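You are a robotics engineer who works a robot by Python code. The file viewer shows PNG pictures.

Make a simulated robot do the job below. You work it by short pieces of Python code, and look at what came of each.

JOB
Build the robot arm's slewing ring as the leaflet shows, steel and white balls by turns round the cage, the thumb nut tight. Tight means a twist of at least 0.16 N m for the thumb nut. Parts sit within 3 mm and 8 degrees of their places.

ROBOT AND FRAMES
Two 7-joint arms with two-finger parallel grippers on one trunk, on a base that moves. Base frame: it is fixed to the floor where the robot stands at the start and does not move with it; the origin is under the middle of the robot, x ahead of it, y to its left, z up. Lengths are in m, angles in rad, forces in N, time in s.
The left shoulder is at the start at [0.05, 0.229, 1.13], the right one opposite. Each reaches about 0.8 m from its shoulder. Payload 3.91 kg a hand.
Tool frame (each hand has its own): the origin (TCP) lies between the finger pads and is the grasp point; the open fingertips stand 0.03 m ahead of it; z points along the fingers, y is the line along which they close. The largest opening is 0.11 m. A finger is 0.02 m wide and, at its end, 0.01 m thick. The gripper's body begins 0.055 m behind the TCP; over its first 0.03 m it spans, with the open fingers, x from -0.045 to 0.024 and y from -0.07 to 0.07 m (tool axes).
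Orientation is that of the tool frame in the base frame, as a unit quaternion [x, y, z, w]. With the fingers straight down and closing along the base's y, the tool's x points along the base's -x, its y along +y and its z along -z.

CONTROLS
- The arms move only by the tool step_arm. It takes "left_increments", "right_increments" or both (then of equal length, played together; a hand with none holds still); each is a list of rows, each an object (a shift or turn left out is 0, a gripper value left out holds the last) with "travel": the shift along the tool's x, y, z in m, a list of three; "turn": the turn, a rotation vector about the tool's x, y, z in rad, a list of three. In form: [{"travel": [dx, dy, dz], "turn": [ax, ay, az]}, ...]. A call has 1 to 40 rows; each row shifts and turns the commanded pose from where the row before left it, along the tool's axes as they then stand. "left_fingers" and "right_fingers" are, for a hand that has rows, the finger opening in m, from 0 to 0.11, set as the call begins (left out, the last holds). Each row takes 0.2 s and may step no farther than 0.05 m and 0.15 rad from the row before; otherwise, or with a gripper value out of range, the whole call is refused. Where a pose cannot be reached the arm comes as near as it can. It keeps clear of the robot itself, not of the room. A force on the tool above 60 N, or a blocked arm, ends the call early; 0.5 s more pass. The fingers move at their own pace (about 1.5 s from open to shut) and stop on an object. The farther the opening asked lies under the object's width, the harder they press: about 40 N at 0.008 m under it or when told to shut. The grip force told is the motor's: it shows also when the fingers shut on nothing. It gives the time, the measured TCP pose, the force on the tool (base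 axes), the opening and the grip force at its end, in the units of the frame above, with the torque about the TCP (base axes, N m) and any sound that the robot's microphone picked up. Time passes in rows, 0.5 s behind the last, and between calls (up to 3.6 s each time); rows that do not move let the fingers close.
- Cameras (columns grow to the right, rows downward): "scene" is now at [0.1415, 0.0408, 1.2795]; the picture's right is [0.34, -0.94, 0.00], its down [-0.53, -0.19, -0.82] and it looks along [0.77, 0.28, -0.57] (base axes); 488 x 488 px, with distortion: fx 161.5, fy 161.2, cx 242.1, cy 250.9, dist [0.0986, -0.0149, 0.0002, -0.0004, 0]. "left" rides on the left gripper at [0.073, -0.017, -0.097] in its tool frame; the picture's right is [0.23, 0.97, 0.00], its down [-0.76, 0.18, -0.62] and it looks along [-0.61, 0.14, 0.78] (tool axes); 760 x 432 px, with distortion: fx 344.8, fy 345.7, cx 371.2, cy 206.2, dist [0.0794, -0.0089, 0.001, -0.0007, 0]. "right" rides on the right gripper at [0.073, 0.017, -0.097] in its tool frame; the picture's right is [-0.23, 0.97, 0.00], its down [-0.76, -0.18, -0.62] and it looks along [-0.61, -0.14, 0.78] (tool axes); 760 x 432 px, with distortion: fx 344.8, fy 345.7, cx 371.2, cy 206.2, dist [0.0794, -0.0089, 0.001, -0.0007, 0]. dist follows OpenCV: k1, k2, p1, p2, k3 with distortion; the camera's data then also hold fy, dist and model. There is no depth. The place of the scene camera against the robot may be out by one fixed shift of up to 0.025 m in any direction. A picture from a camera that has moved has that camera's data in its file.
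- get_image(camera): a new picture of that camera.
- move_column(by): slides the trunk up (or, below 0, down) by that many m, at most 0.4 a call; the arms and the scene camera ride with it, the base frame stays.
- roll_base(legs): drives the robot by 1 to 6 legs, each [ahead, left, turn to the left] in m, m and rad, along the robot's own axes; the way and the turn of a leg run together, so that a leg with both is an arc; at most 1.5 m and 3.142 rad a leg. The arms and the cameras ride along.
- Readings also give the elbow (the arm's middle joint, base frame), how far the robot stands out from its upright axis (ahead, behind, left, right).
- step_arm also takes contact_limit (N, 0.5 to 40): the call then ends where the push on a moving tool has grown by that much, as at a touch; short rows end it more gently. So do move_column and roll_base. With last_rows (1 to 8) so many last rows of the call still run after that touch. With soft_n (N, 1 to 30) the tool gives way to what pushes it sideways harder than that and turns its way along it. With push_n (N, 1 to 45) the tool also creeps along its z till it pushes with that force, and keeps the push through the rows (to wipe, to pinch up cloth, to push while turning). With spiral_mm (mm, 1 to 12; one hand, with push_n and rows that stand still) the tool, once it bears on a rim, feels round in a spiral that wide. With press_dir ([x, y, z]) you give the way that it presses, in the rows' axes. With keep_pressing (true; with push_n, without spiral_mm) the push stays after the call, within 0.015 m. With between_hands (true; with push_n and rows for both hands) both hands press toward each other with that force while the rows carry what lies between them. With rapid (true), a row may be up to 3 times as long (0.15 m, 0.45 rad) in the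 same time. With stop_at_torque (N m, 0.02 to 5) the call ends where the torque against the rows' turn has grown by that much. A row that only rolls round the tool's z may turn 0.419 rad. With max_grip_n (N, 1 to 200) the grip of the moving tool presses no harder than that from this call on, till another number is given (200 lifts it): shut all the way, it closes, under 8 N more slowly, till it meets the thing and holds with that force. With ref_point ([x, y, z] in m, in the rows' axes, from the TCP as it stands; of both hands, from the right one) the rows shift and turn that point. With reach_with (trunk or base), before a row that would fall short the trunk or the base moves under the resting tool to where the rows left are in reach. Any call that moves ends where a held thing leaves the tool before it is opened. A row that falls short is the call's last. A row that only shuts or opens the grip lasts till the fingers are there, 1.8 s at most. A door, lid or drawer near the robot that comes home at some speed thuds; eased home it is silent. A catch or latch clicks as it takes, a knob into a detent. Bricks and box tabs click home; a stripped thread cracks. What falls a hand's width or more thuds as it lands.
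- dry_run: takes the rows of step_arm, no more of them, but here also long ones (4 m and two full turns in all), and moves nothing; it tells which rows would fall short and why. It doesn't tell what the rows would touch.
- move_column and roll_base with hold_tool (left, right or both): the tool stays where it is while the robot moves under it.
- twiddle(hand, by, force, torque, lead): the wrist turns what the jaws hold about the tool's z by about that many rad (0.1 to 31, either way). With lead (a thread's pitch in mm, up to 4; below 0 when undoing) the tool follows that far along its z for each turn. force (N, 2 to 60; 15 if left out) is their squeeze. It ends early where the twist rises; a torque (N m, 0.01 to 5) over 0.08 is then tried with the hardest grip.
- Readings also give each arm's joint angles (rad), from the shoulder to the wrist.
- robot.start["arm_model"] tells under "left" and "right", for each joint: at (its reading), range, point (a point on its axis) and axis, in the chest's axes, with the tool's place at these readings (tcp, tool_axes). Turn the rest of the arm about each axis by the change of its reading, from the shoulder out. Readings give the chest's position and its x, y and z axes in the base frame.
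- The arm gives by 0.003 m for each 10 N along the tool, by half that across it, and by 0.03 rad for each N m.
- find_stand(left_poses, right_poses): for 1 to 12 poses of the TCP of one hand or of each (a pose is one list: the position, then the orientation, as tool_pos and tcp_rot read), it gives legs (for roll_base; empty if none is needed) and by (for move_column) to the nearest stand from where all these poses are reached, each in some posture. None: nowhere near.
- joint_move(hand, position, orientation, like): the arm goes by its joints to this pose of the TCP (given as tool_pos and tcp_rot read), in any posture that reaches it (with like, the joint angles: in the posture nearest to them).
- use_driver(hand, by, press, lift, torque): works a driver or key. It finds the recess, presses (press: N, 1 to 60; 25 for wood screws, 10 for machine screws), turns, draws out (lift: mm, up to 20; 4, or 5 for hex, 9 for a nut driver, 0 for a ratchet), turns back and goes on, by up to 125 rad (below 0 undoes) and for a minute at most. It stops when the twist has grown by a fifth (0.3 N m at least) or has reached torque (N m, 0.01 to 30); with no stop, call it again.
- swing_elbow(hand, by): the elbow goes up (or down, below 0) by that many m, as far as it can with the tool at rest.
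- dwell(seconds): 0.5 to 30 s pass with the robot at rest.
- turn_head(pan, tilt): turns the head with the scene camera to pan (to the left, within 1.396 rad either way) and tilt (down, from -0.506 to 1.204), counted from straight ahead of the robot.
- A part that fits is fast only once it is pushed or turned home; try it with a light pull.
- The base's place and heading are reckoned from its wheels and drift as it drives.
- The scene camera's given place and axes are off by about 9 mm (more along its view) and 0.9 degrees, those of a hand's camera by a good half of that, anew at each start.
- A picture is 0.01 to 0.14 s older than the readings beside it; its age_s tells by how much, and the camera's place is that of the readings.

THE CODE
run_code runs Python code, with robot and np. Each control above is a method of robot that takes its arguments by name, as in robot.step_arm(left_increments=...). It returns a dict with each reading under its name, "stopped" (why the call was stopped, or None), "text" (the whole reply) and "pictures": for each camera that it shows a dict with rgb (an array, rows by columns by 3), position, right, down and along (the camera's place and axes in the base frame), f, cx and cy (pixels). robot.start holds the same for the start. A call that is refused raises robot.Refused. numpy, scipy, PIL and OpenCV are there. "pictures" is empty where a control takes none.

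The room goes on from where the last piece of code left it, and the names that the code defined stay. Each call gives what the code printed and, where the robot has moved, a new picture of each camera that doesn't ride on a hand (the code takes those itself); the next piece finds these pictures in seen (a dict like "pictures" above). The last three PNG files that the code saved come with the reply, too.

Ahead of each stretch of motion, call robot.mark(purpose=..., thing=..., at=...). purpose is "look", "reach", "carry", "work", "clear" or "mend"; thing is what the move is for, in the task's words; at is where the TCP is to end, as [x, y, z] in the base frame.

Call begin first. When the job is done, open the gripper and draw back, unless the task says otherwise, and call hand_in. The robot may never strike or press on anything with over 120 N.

Request:
begin()

```text
The code runs in /workdir/runs/start0.
time: 0.0
left_tool_pos: [0.4076, 0.2176, 1.1401]
left_tcp_rot: [0.0, 1.0, 0.0, 0.0]
left_ft_force: [0.8, -0.3, -0.1]
left_wrist_torque: [0.02, 0.01, 0.0]
left_grip_width: 0.1101
left_grip_force: 0.0
left_joint angles: [1.85, 0.829, -1.267, 1.805, -1.241, 2.011, -2.061]
left_elbow: [0.2646, 0.4416, 1.1924]
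right_tool_pos: [0.3796, -0.1705, 1.2015]
right_tcp_rot: [0.0, 1.0, 0.0, -0.001]
right_ft_force: [0.2, -0.2, 0.1]
right_wrist_torque: [0.0, 0.01, -0.01]
right_grip_width: 0.11
right_grip_force: 0.0
right_joint angles: [2.079, 0.696, -1.354, 1.733, -1.054, 2.011, -1.943]
right_elbow: [0.267, -0.4091, 1.2569]
trunk travel left (down, up): [-0.35, 0.153]
robot x, y, heading: [0.0005, 0.0004, -0.001]
stands out: [0.453, 0.295, 0.513, 0.479]
chest position: [-0.0004, -0.0007, 1.1306]
chest axes: [[1.0, 0.0, 0.0], [0.0, 1.0, 0.0], [0.0, 0.0, 1.0]]
head pan, tilt: [0.349, 0.602]
at 0 s; pictures: scene
```

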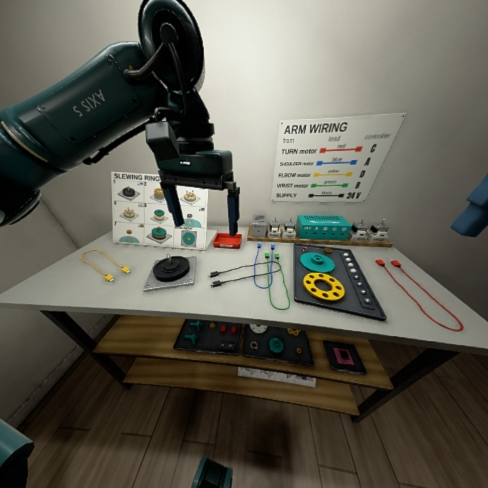

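```python
import numpy as np, cv2, os, json
from PIL import Image
print(robot.start.keys())
print(robot.start['arm_model'])
pics={}
for c in ['scene','left','right']:
    r=robot.get_image(camera=c)
    p=r['pictures'][c]
    pics[c]=p
    print(c,{k:v for k,v in p.items() if k!='rgb'})
Image.fromarray(pics['scene']['rgb']).resize((1464,1464),Image.LANCZOS).save('scene0.png')
Image.fromarray(pics['left']['rgb']).resize((1520,864),Image.LANCZOS).save('left0.png')
Image.fromarray(pics['right']['rgb']).resize((1520,864),Image.LANCZOS).save('right0.png')
```

```text
dict_keys(['stopped', 'text', 'time', 'left_tool_pos', 'left_tcp_rot', 'left_ft_force', 'left_wrist_torque', 'left_grip_width', 'left_grip_force', 'left_joint angles', 'left_elbow', 'right_tool_pos', 'right_tcp_rot', 'right_ft_force', 'right_wrist_torque', 'right_grip_width', 'right_grip_force', 'right_joint angles', 'right_elbow', 'trunk travel left (down, up)', 'robot x, y, heading', 'stands out', 'chest position', 'chest axes', 'head pan, tilt', 'pictures', 'arm_model'])
{'left': {'at': [1.85022, 0.82816, -1.26641, 1.80415, -1.24163, 2.00992, -2.06158], 'range': [[-1.15192, 2.96706], [-0.40143, 2.56563], [-2.56563, 2.56563], [0.03491, 2.51327], [-2.86234, 2.86234], [-2.00713, 2.00713], [-3.00197, 3.00197]], 'point': [[0.05, 0.1646, 0.0], [0.05, 0.229, 0.0], [0.1104, 0.2975, 0.0173], [0.2634, 0.4445, 0.0674], [0.3197, 0.3792, 0.1142], [0.4067, 0.2164, 0.201], [0.4068, 0.2164, 0.146]], 'axis': [[0.0, -1.0, 0.0], [-0.2758, 0.0, 0.9612], [-0.65, -0.7367, -0.1865], [0.4753, -0.2026, -0.8562], [-0.4266, 0.798, -0.4257], [0.8818, 0.4716, 0.0004], [-0.0007, 0.0003, 1.0]], 'slides': [False, False, False, False, False, False, False], 'tcp': [0.4068, 0.2164, 0.011], 'tool_axes': [[-1.0, -0.0004, -0.0007], [-0.0004, 1.0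, -0.0003], [0.0007, -0.0003, -1.0]]}, 'right': {'at': [2.07886, 0.69604, -1.35507, 1.73241, -1.05348, 2.00992, -1.94325], 'range': [[-1.15192, 2.96706], [-0.40143, 2.56563], [-2.56563, 2.56563], [0.03491, 2.51327], [-2.86234, 2.86234], [-2.00713, 2.00713], [-3.00197, 3.00197]], 'point': [[0.05, -0.1646, 0.0], [0.05, -0.229, 0.0], [0.1124, -0.2886, 0.0347], [0.2667, -0.4128, 0.1256], [0.313, -0.3421, 0.1753], [0.3802, -0.1701, 0.2621], [0.3802, -0.1701, 0.2071]], 'axis': [[0.0, -1.0, 0.0], [0.4865, 0.0, -0.8737], [0.6705, -0.6412, 0.3733], [-0.5951, -0.1643, 0.7866], [0.3294, 0.843, 0.4253], [-0.9314, 0.3639, 0.0], [0.0, 0.0001, -1.0]], 'slides': [False, False, False, False, False, False, False], 'tcp': [0.3802, -0.1701, 0.0721], 'tool_axes': [[-1.0, 0.0001, 0.0], [0.0001, 1.0, 0.0001], [0.0, 0.0001, -1.0]]}}
scene {'position': array([0.1415, 0.0408, 1.2795]), 'right': array([ 0.3418, -0.9398,  0.    ]), 'down': array([-0.5327, -0.1937, -0.8239]), 'along': array([ 0.7743,  0.2816, -0.5668]), 'f': 161.5, 'cx': 242.1, 'cy': 250.9, 'fy': 161.2, 'dist': array([ 0.0986, -0.0149,  0.0002, -0.0004,  0.    ]), 'model': 'radial', 'age_s': 0.052}
left {'position': array([0.332 , 0.1988, 1.2388]), 'right': array([-0.2268,  0.974 , -0.0012]), 'down': array([0.7609, 0.178 , 0.624 ]), 'along': array([ 0.6079,  0.1406, -0.7815]), 'f': 344.8, 'cx': 371.2, 'cy': 206.2, 'fy': 345.7, 'dist': array([ 0.0794, -0.0089,  0.001 , -0.0007,  0.    ]), 'model': 'radial', 'age_s': 0.042}
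right {'position': array([ 0.3066, -0.1529,  1.2986]), 'right': array([ 2.265e-01,  9.740e-01, -4.000e-04]), 'down': array([ 0.7624, -0.177 ,  0.6224]), 'along': array([ 0.6062, -0.1413, -0.7826]), 'f': 344.8, 'cx': 371.2, 'cy': 206.2, 'fy': 345.7, 'dist': array([ 0.0794, -0.0089,  0.001 , -0.0007,  0.    ]), 'model': 'radial', 'age_s': 0.048}
at 0 s; pictures: scene0.png, left0.png, right0.png
```

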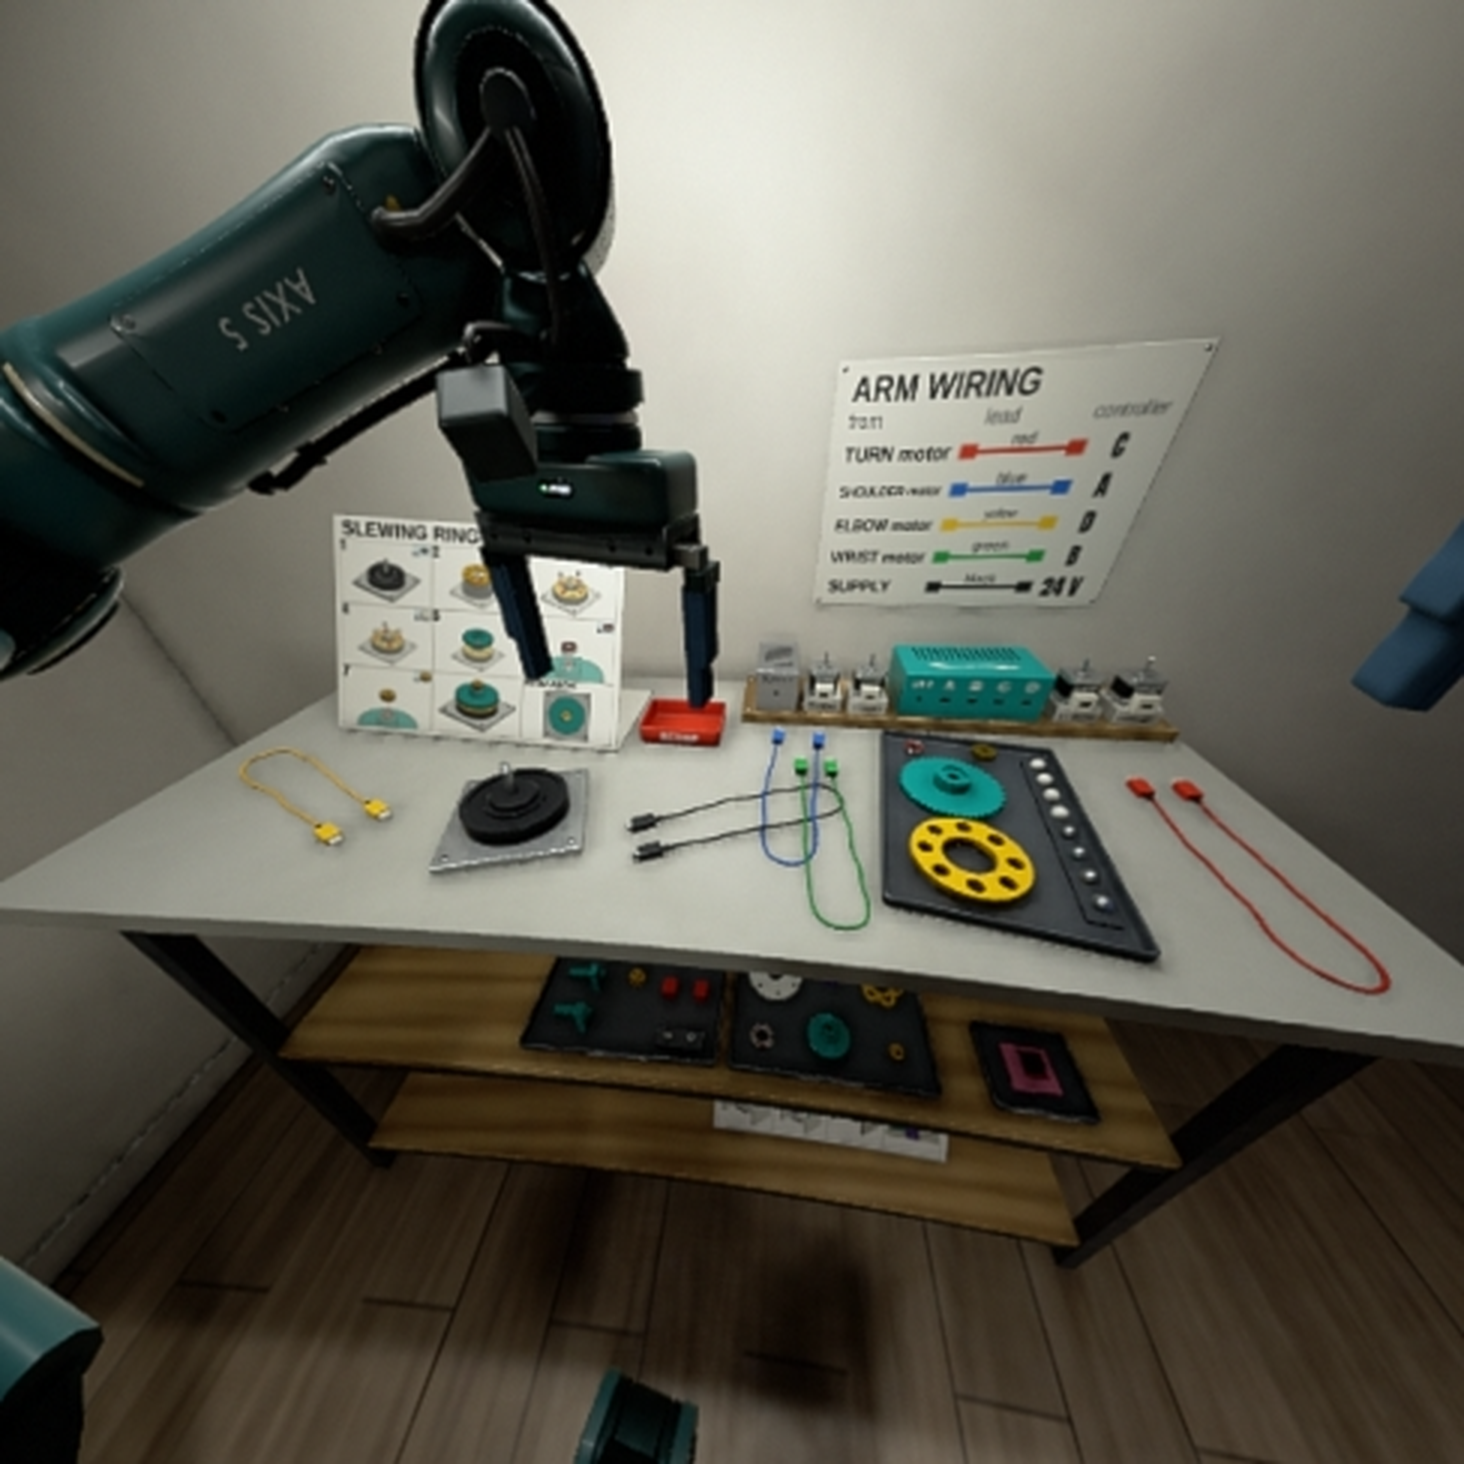

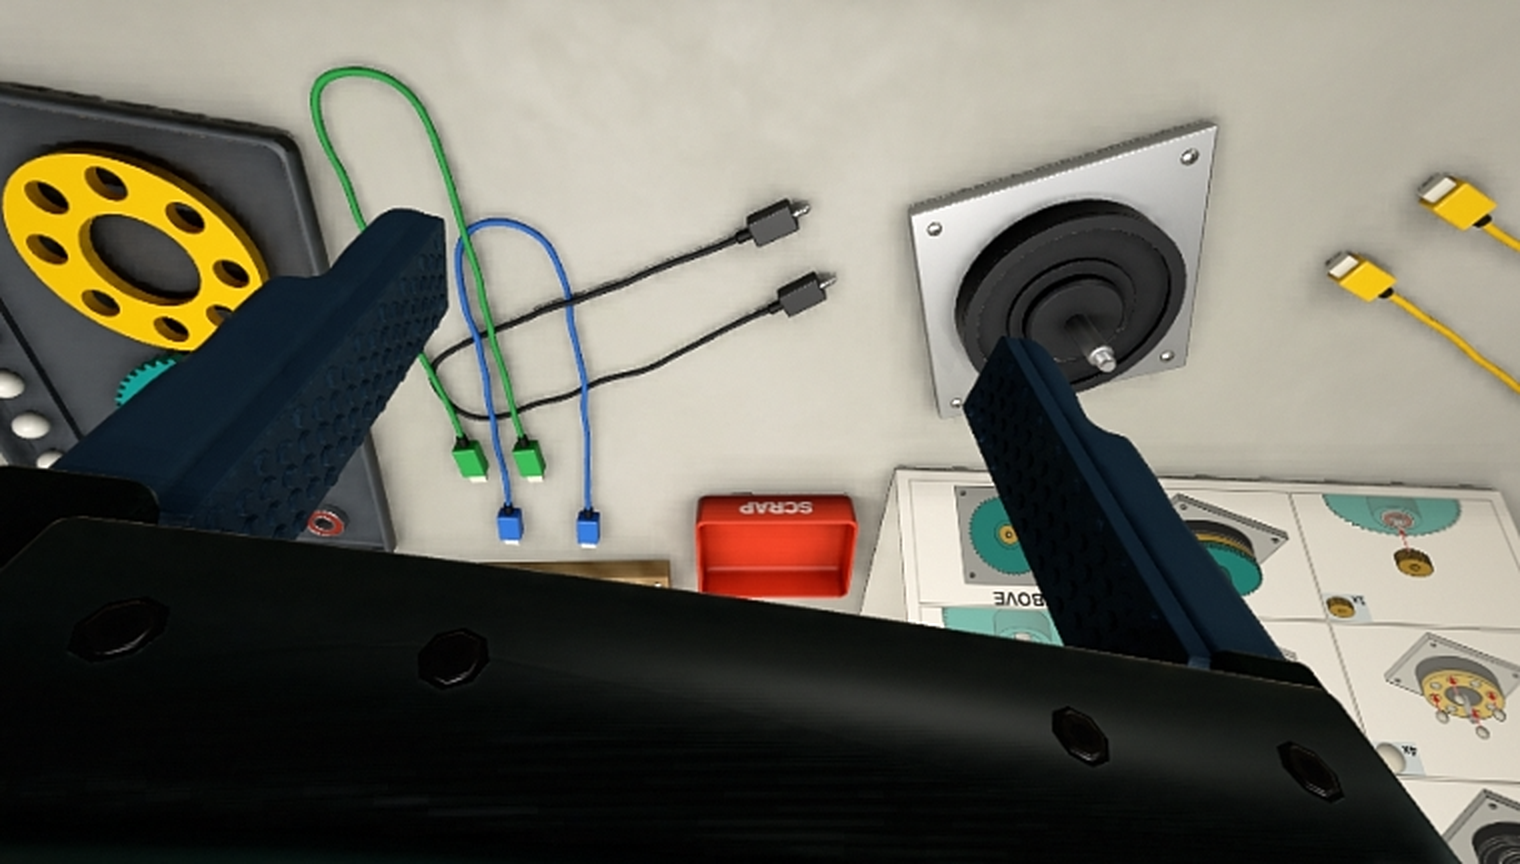

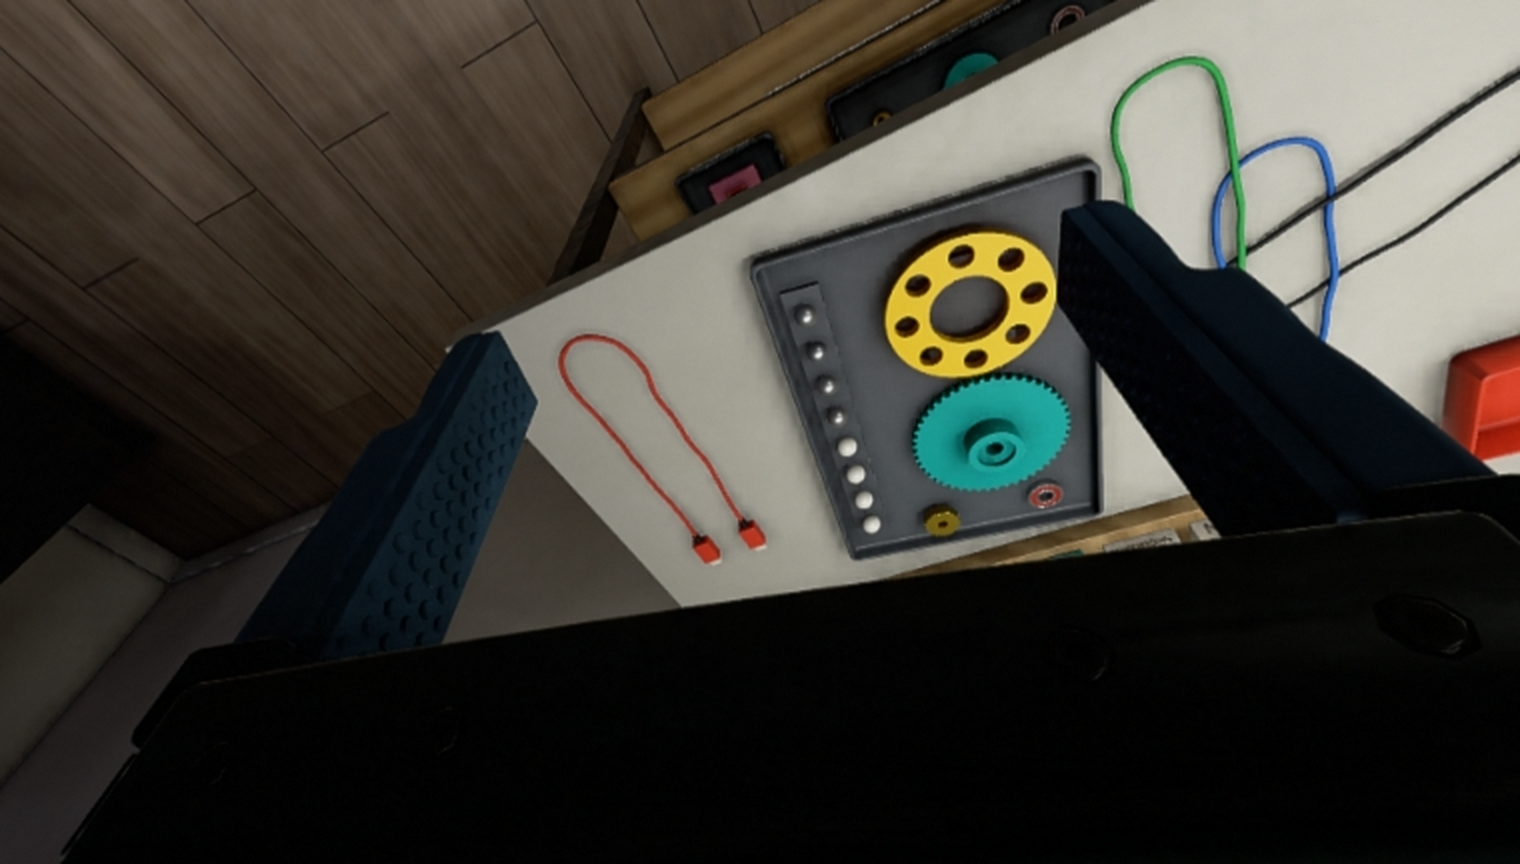

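```python
def grab(c,n=6):
    acc=None
    for i in range(n):
        p=robot.get_image(camera=c)['pictures'][c]
        a=p['rgb'].astype(np.float32)
        acc=a if acc is None else acc+a
    q=dict(p); q['rgb']=np.clip(acc/n+0.5,0,255).astype(np.uint8); q['rgbf']=acc/n
    return q
def crop(p,x0,y0,x1,y1,s,name,rot=False,gamma=1.0):
    im=p['rgb'][y0:y1,x0:x1]
    if gamma!=1.0: im=(255*(im/255.)**gamma).astype(np.uint8)
    im=Image.fromarray(im).resize((int((x1-x0)*s),int((y1-y0)*s)),Image.BICUBIC)
    if rot: im=im.rotate(180)
    im.save(name)
S0=grab('scene'); L0=grab('left'); R0=grab('right')
crop(S0,105,165,215,255,12,'a.png')
crop(L0,440,220,760,432,4.5,'b.png',rot=True)
crop(R0,360,70,570,290,6,'c.png',rot=True)
```

```text
at 0 s; pictures: a.png, b.png, c.png
```

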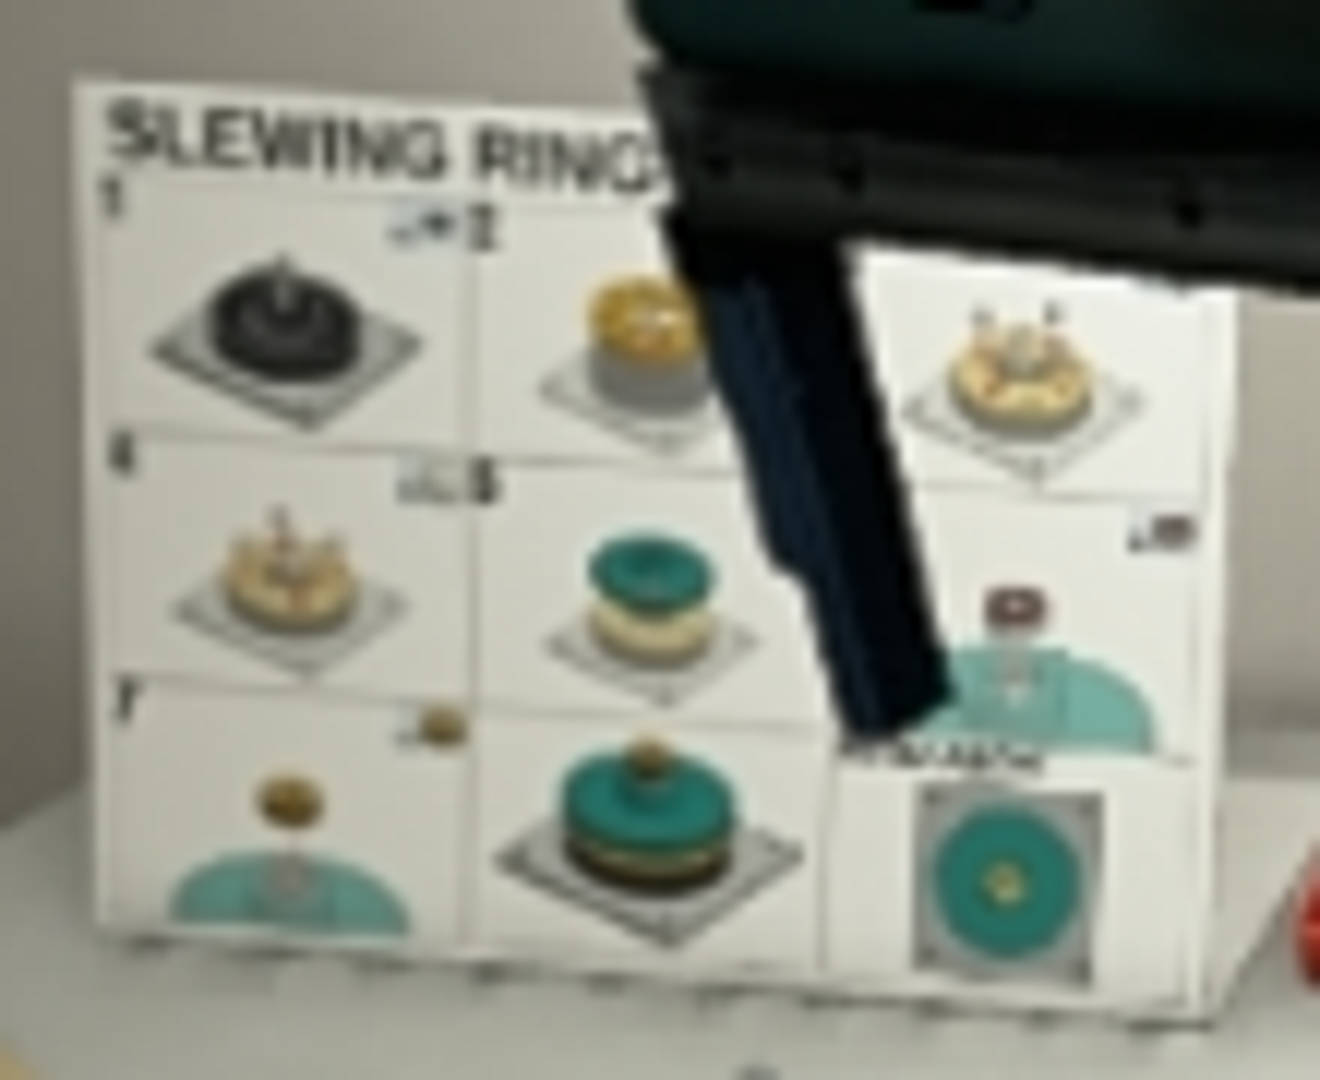

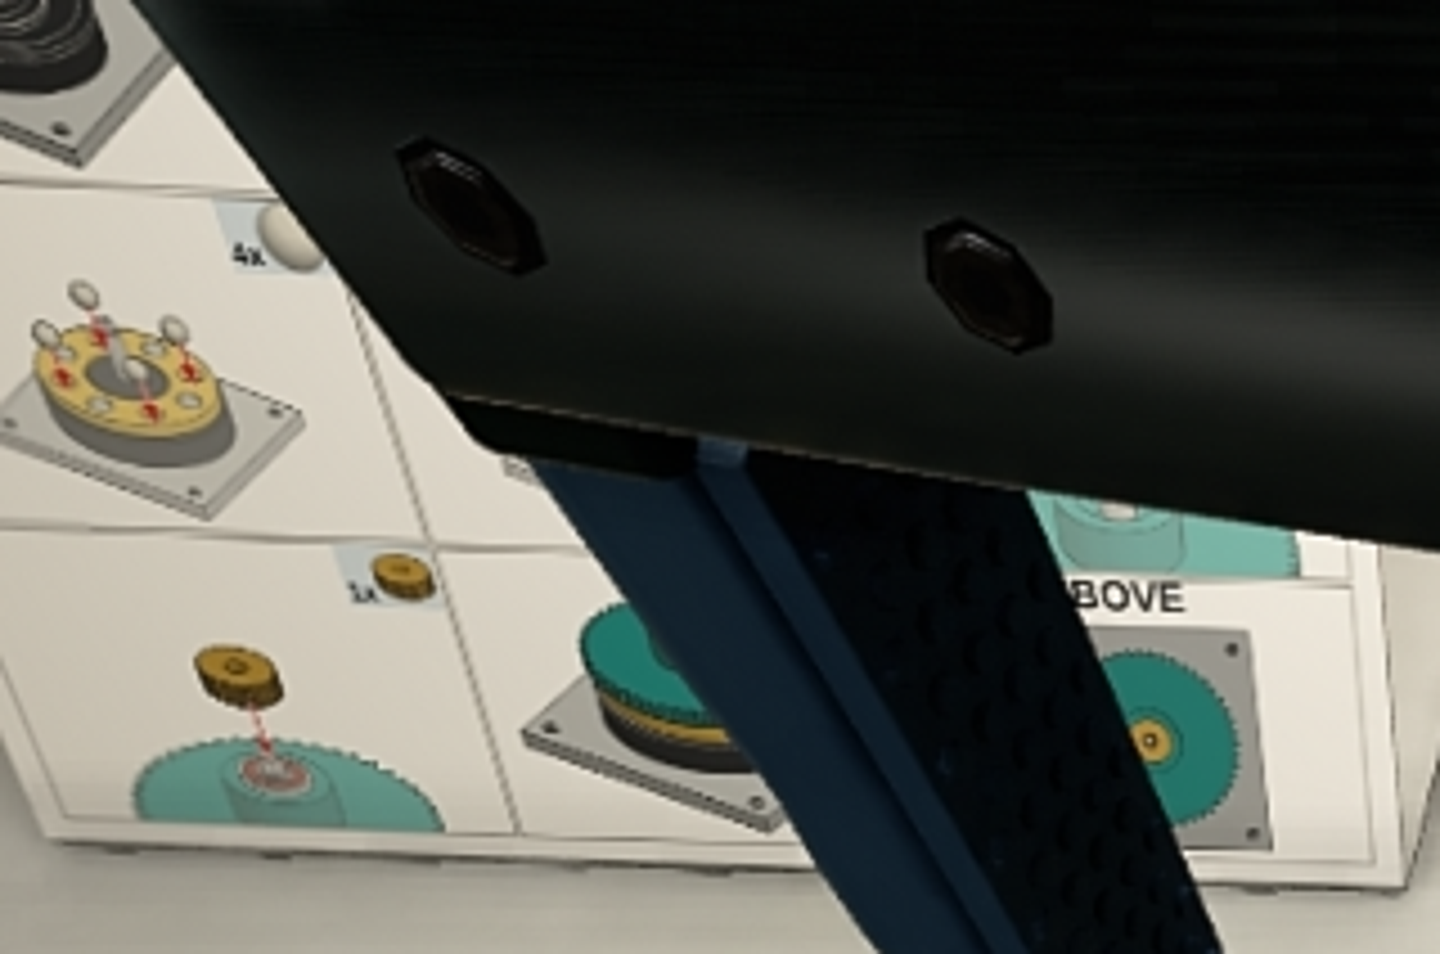

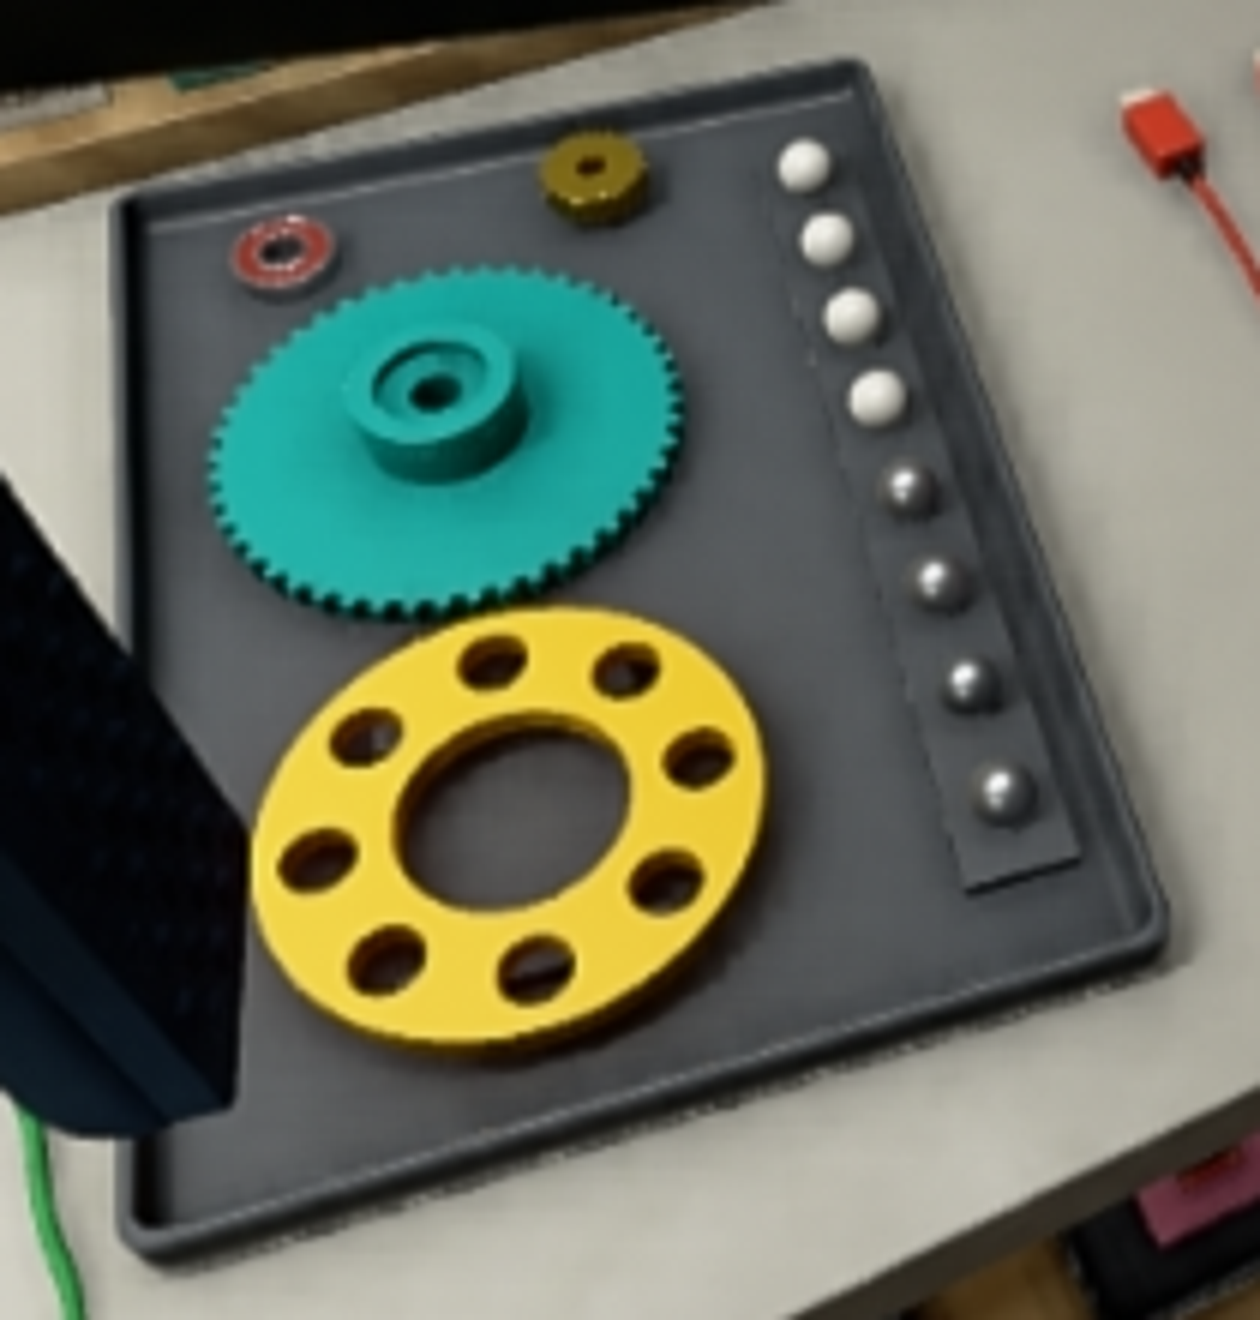

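```python
from scipy.spatial.transform import Rotation as Rot
from scipy.optimize import least_squares
def Kof(p): return np.array([[p['f'],0,p['cx']],[0,p['fy'],p['cy']],[0,0,1.]])
def Rc(p):
    M=np.stack([p['right'],p['down'],p['along']],1)
    u,s,vt=np.linalg.svd(M); return u@vt
def ray(p,uv):
    uv=np.asarray(uv,float).reshape(-1,1,2)
    n=cv2.undistortPointsIter(uv,Kof(p),np.asarray(p['dist'],float),None,None,(cv2.TERM_CRITERIA_COUNT|cv2.TERM_CRITERIA_EPS,50,1e-10)).reshape(-1,2)
    d=np.c_[n,np.ones(len(n))]@Rc(p).T
    return d/np.linalg.norm(d,axis=1,keepdims=True)
def proj(p,X):
    X=np.asarray(X,float).reshape(-1,3)
    c=(X-p['position'])@Rc(p)
    x=c[:,0]/c[:,2]; y=c[:,1]/c[:,2]
    k1,k2,p1,p2,k3=p['dist']; r2=x*x+y*y
    f=1+k1*r2+k2*r2**2+k3*r2**3
    xd=x*f+2*p1*x*y+p2*(r2+2*x*x); yd=y*f+p1*(r2+2*y*y)+2*p2*x*y
    return np.c_[p['f']*xd+p['cx'],p['fy']*yd+p['cy']]
def onz(p,uv,z):
    d=ray(p,uv); t=(z-p['position'][2])/d[:,2]
    return p['position']+d*t[:,None]
def tri(obs):
    A=np.zeros((3,3)); b=np.zeros(3); L=[]
    for p,uv in obs:
        d=ray(p,uv)[0]; M=np.eye(3)-np.outer(d,d); A+=M; b+=M@p['position']; L.append((M,p['position']))
    X=np.linalg.solve(A,b)
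    return X,[round(float(np.linalg.norm(M@(X-o)))*1000,1) for M,o in L]
np.set_printoptions(precision=4,suppress=True,linewidth=160)
def gcrop(p,x0,y0,x1,y1,s,name,step=10,gamma=1.0,pts=None):
    im=p['rgb'][y0:y1,x0:x1]
    if gamma!=1.0: im=(255*(im/255.)**gamma).astype(np.uint8)
    im=cv2.resize(im,None,fx=s,fy=s,interpolation=cv2.INTER_CUBIC)
    if step:
        for x in range((x0//step+1)*step,x1,step):
            X=int((x-x0+0.5)*s); cv2.line(im,(X,0),(X,12),(255,0,255),1); cv2.putText(im,str(x),(X-14,26),0,0.45,(255,0,255),1)
        for y in range((y0//step+1)*step,y1,step):
            Y=int((y-y0+0.5)*s); cv2.line(im,(0,Y),(12,Y),(255,0,255),1); cv2.putText(im,str(y),(14,Y+4),0,0.45,(255,0,255),1)
    if pts is not None:
        for u,v in np.asarray(pts).reshape(-1,2):
            if np.isfinite(u) and abs(u)<5000 and abs(v)<5000:
                cv2.circle(im,(int(round((u-x0+0.5)*s-0.5)),int(round((v-y0+0.5)*s-0.5))),1,(255,0,255),-1)
    Image.fromarray(im).save(name)
gcrop(L0,440,50,620,220,7,'a.png',gamma=0.6)
gcrop(L0,0,30,220,290,5,'b.png',gamma=0.7)
gcrop(S0,135,235,400,330,6,'c.png',gamma=0.8)
```

```text
at 0 s; pictures: a.png, b.png, c.png
```

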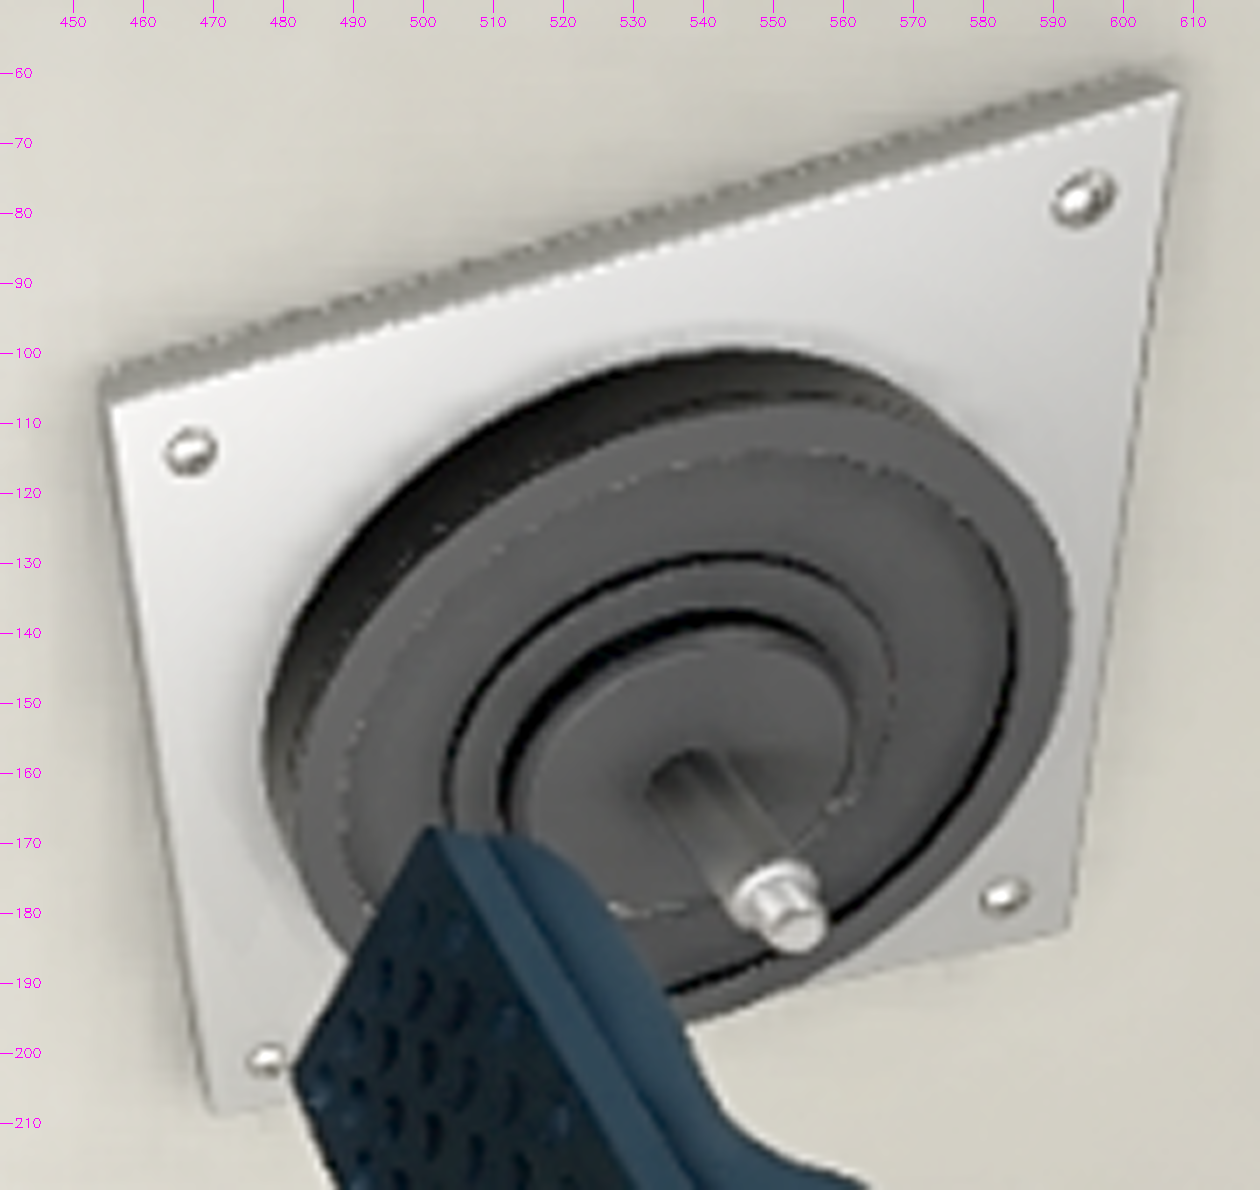

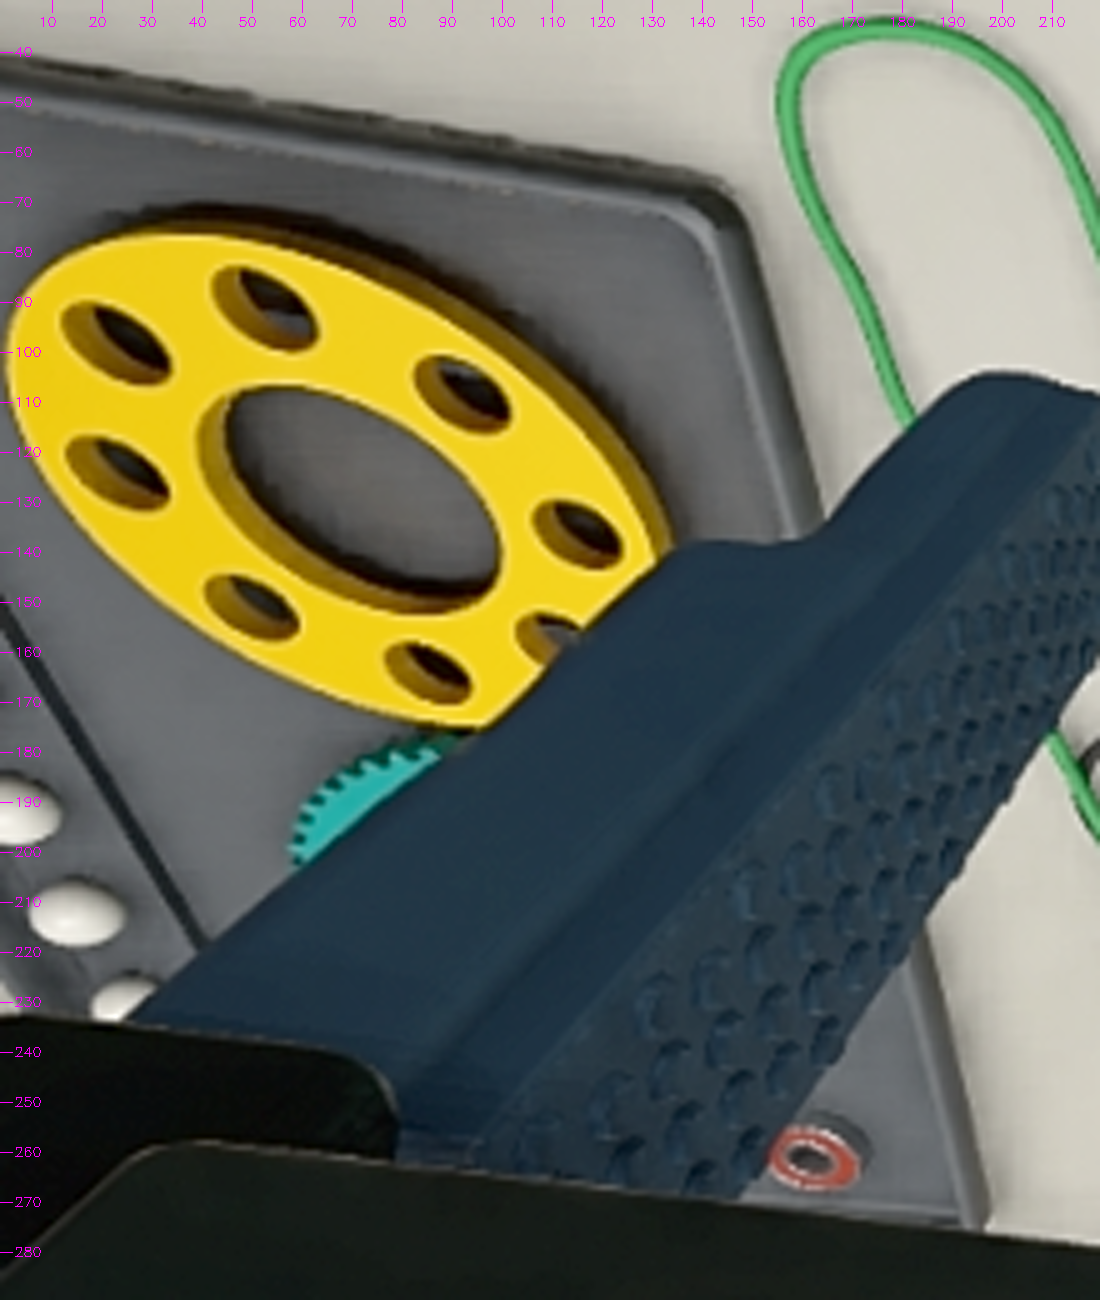

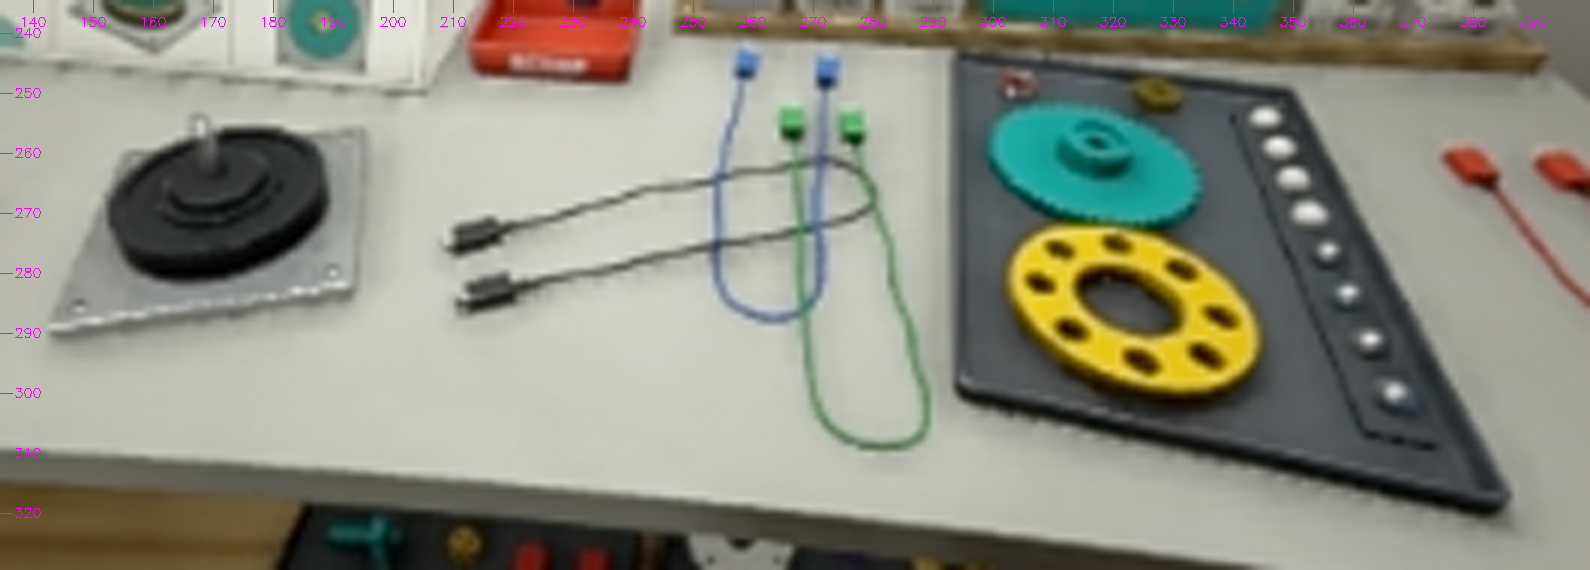

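```python
def yellow(p):
    a=p['rgbf']; return (a[...,0]+a[...,1])/2-a[...,2]
def contours_sub(val,thr,roi,up=8):
    x0,y0,x1,y1=roi
    v=cv2.resize(val[y0:y1,x0:x1].astype(np.float32),None,fx=up,fy=up,interpolation=cv2.INTER_CUBIC)
    cs,h=cv2.findContours((v>thr).astype(np.uint8),cv2.RETR_LIST,cv2.CHAIN_APPROX_NONE)
    return [ (c.reshape(-1,2)+0.5)/up-0.5+[x0,y0] for c in cs if len(c)>4*up]
for nm,p,roi,thr in [('R',R0,(435,110,535,195),125),('L',L0,(0,65,140,185),140),('S',S0,(298,268,348,304),100)]:
    print(nm,yellow(p)[roi[1]:roi[3],roi[0]:roi[2]].max())
    for c in contours_sub(yellow(p),thr,roi):
        e=cv2.fitEllipse(c.astype(np.float32)); print('  ',np.round(e[0],2),np.round(e[1],1),len(c))
```

```text
R 170.75002
   [487.31 178.83] [10.  12.5] 259
   [465.16 177.42] [ 9.8 12.2] 254
   [508.38 166.35] [10.4 13.7] 272
   [452.98 162.77] [10.7 12.5] 264
   [516.46 145.9 ] [11.4 14.8] 300
   [484.08 153.78] [33.  42.4] 865
   [458.46 142.15] [11.8 13.7] 290
   [504.98 129.14] [12.3 15.1] 315
   [480.16 127.65] [12.5 14.8] 311
   [484.81 151.97] [66.4 87.4] 1770
L 209.33334
   [ 85.39 164.21] [10.9 19.3] 351
   [ 50.05 151.05] [11.5 21.1] 376
   [115.28 136.39] [12.4 20.1] 374
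   [ 23.27 124.21] [12.3 23.4] 414
   [ 69.78 129.37] [37.5 67.9] 1212
   [ 92.16 108.38] [13.4 22.4] 412
   [23.07 98.38] [13.3 25.1] 447
   [52.77 91.43] [13.7 24.6] 443
   [ 63.31 123.51] [ 78.8 132.7] 2530
S 196.0
   [324.74 294.79] [3.5 6.1] 107
   [335.47 293.84] [3.3 6.3] 108
   [313.02 289.56] [3.3 5.3] 98
   [337.98 287.37] [2.8 5.6] 97
   [307.89 281.83] [2.8 4.7] 86
   [322.54 284.88] [10.6 19.4] 349
   [311.18 276.16] [2.5 4.4] 81
   [323.22 286.21] [22.9 43.1] 932
at 0 s; pictures: none, as the robot has not moved
```

```python
hR=np.array([[487.31,178.83],[465.16,177.42],[452.98,162.77],[458.46,142.15],[480.16,127.65],[504.98,129.14],[516.46,145.9],[508.38,166.35]])
hL=np.array([[85.39,164.21],[50.05,151.05],[115.28,136.39],[23.27,124.21],[92.16,108.38],[23.07,98.38],[52.77,91.43]])
hS=np.array([[324.74,294.79],[335.47,293.84],[313.02,289.56],[337.98,287.37],[307.89,281.83],[311.18,276.16]])
z=0.92
print(onz(R0,hR,z)); print(onz(L0,hL,z)); print(onz(S0,hS,z))
```

```text
[[ 0.5897 -0.0628  0.92  ]
 [ 0.5809 -0.0906  0.92  ]
 [ 0.5548 -0.1042  0.92  ]
 [ 0.5272 -0.0955  0.92  ]
 [ 0.514  -0.0695  0.92  ]
 [ 0.5228 -0.0416  0.92  ]
 [ 0.5487 -0.028   0.92  ]
 [ 0.5763 -0.0368  0.92  ]]
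[[ 0.593  -0.0441  0.92  ]
 [ 0.5842 -0.0719  0.92  ]
 [ 0.5517 -0.009   0.92  ]
 [ 0.5582 -0.0851  0.92  ]
 [ 0.5258 -0.0222  0.92  ]
 [ 0.5304 -0.0761  0.92  ]
 [ 0.5171 -0.05    0.92  ]]
[[ 0.5096 -0.0677  0.92  ]
 [ 0.5238 -0.0947  0.92  ]
 [ 0.5181 -0.0384  0.92  ]
 [ 0.5526 -0.1037  0.92  ]
 [ 0.5452 -0.0244  0.92  ]
 [ 0.5748 -0.0332  0.92  ]]
at 0 s; pictures: none, as the robot has not moved
```

```python
mL={0:0,1:1,2:3,3:5,4:6,5:4,6:2}
mS={4:0,3:1,5:2,2:3,6:4,7:5}
for i in range(7):
    print(i,tri([(R0,hR[i]),(L0,hL[mL[i]])]), tri([(R0,hR[i]),(L0,hL[mL[i]]),(S0,hS[mS[i]])]) if i in mS else '')
# plugs
for nm,l,s in [('blue1',(255,262),(272.2,246)),('blue2',(294,263),(258.8,245)),('g1',(235,231),(276.4,255.6)),('g2',(264,230),(266.4,255)),('screw1',(467,114),(190,280)),('screw2',(594.5,78),(147.5,285.7)),('posttop',(553.6,182),(167.8,254.5))]:
    print(nm,tri([(L0,l),(S0,s)]))
for z in [0.89,0.9,0.91]:
    P=onz(L0,[(455.5,108),(608,63),(592.5,182),(470,208.5)],z); print(z,P,P.mean(0),np.linalg.norm(P-np.roll(P,1,0),axis=1))
```

```text
0 (array([ 0.6063, -0.0579,  0.9009]), [1.8, 1.8]) 
1 (array([ 0.5969, -0.0872,  0.901 ]), [1.8, 1.8]) 
2 (array([ 0.5697, -0.1015,  0.9007]), [1.8, 1.8]) (array([ 0.569 , -0.1042,  0.9031]), [3.5, 3.8, 5.8])
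3 (array([ 0.5406, -0.0923,  0.9004]), [1.7, 1.7]) (array([ 0.54  , -0.0951,  0.9025]), [3.4, 3.8, 5.7])
4 (array([ 0.5267, -0.065 ,  0.9001]), [1.6, 1.6]) (array([ 0.5263, -0.0677,  0.9019]), [3.1, 3.5, 5.3])
5 (array([ 0.536 , -0.0355,  0.9002]), [1.6, 1.6]) (array([ 0.5356, -0.0379,  0.9017]), [2.8, 3.1, 4.5])
6 (array([ 0.5631, -0.0212,  0.9005]), [1.7, 1.7]) (array([ 0.5627, -0.0233,  0.9023]), [2.8, 2.9, 4.3])
blue1 (array([0.7338, 0.1203, 0.9012]), [2.3, 2.3])
blue2 (array([0.7186, 0.175 , 0.9046]), [1.3, 1.3])
g1 (array([0.686 , 0.0917, 0.8918]), [0.6, 0.6])
g2 (array([0.6727, 0.1298, 0.8946]), [0.5, 0.5])
screw1 (array([0.4562, 0.3357, 0.8896]), [4.6, 4.6])
screw2 (array([0.3971, 0.4493, 0.8816]), [7.3, 7.3])
posttop (array([0.4777, 0.4195, 0.9586]), [6.0, 6.0])
0.89 [[0.4555 0.3177 0.89  ]
 [0.3846 0.4397 0.89  ]
 [0.5072 0.5101 0.89  ]
 [0.5779 0.3868 0.89  ]] [0.4813 0.4136 0.89  ] [0.1406 0.1411 0.1413 0.1421]
0.9 [[0.4519 0.3143 0.9   ]
 [0.3831 0.4328 0.9   ]
 [0.5022 0.5012 0.9   ]
 [0.5708 0.3814 0.9   ]] [0.477  0.4074 0.9   ] [0.1366 0.137  0.1373 0.138 ]
0.91 [[0.4484 0.3109 0.91  ]
 [0.3816 0.4259 0.91  ]
 [0.4971 0.4923 0.91  ]
 [0.5638 0.376  0.91  ]] [0.4727 0.4013 0.91  ] [0.1325 0.133  0.1332 0.134 ]
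at 0 s; pictures: none, as the robot has not moved
```

```python
def fitc(P):
    A=np.c_[2*P[:,0],2*P[:,1],np.ones(len(P))]; b=(P[:,:2]**2).sum(1)
    s=np.linalg.lstsq(A,b,rcond=None)[0]; r=np.sqrt(s[2]+s[0]**2+s[1]**2)
    return s[:2],2*r,np.std(np.linalg.norm(P[:,:2]-s[:2],axis=1))
z=0.9005
for nm,p,roi,thr in [('R',R0,(435,110,535,195),110),('L',L0,(0,65,140,185),140)]:
    for c in contours_sub(yellow(p),thr,roi):
        print(nm,fitc(onz(p,c,z)))
def ortho(p,xr,yr,z,res,name=None,gamma=1.0,tick=0.01):
    xs=np.arange(xr[1],xr[0],-res); ys=np.arange(yr[1],yr[0],-res)
    X,Y=np.meshgrid(xs,ys,indexing='ij')
    uv=proj(p,np.c_[X.ravel(),Y.ravel(),np.full(X.size,z)]).reshape(X.shape+(2,)).astype(np.float32)
    im=cv2.remap(p['rgb'],uv[...,0],uv[...,1],cv2.INTER_CUBIC)
    if gamma!=1.0: im=(255*(im/255.)**gamma).astype(np.uint8)
    im=np.ascontiguousarray(im)
    if tick:
        for x in np.arange(np.ceil(xr[0]/tick)*tick,xr[1],tick):
            r=int(round((xr[1]-x)/res)); cv2.line(im,(0,r),(10,r),(255,0,255),1); cv2.putText(im,'%.3f'%x,(12,r+4),0,0.4,(255,0,255),1)
        for k,y in enumerate(np.arange(np.ceil(yr[0]/tick)*tick,yr[1],tick)):
            c=int(round((yr[1]-y)/res)); cv2.line(im,(c,0),(c,10),(255,0,255),1); cv2.putText(im,'%.3f'%y,(c-20,22+12*(k%2)),0,0.4,(255,0,255),1)
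    if name: Image.fromarray(im).save(name)
    return im
_=ortho(R0,(0.47,0.81),(-0.22,0.03),0.9005,0.00025,'a.png',gamma=0.7)
_=ortho(L0,(0.38,0.58),(0.31,0.52),0.908,0.0002,'b.png',gamma=0.6)
```

```text
R (array([ 0.6043, -0.0582]), np.float64(0.015716325518567695), np.float64(0.00018912214128578218))
R (array([ 0.5951, -0.0874]), np.float64(0.01542844768114227), np.float64(0.00014538433627452022))
R (array([ 0.5903, -0.0309]), np.float64(0.015906869556032516), np.float64(0.0002003020077153596))
R (array([ 0.5678, -0.1017]), np.float64(0.01571523128189171), np.float64(0.00021689955698620417))
R (array([ 0.5612, -0.0215]), np.float64(0.016168455770705616), np.float64(0.00016298103648459836))
R (array([ 0.5641, -0.0617]), np.float64(0.050677208529481654), np.float64(0.0003447077817787425))
R (array([ 0.5386, -0.0925]), np.float64(0.0161057265535613), np.float64(0.00017584972591793327))
R (array([ 0.534 , -0.0359]), np.float64(0.016337240114009326), np.float64(0.0002085851896854036))
R (array([ 0.5248, -0.0653]), np.float64(0.01633776060353217), np.float64(0.00019279473112710565))
R (array([ 0.5646, -0.0618]), np.float64(0.10590255950494144), np.float64(0.0002113576672298882))
L (array([ 0.6091, -0.0589]), np.float64(0.016545472944870295), np.float64(0.00019201239126489944))
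L (array([ 0.5997, -0.0884]), np.float64(0.016877280785374506), np.float64(0.00019808059560766494))
L (array([ 0.5653, -0.0217]), np.float64(0.016782359026034564), np.float64(0.00018072625841147102))
L (array([ 0.5722, -0.1025]), np.float64(0.0167822349290085), np.float64(0.00018155457792393137))
L (array([ 0.5686, -0.0618]), np.float64(0.05161412052413727), np.float64(0.00020452860963437018))
L (array([ 0.5378, -0.0357]), np.float64(0.016845253881797567), np.float64(0.0001779789433241453))
L (array([ 0.5427, -0.0928]), np.float64(0.01682104300451556), np.float64(0.0001587015017653344))
L (array([ 0.5285, -0.0652]), np.float64(0.016799773172203953), np.float64(0.00014998088194965694))
L (array([ 0.5667, -0.0645]), np.float64(0.10310435676591838), np.float64(0.004068289615206948))
at 0 s; pictures: a.png, b.png
```

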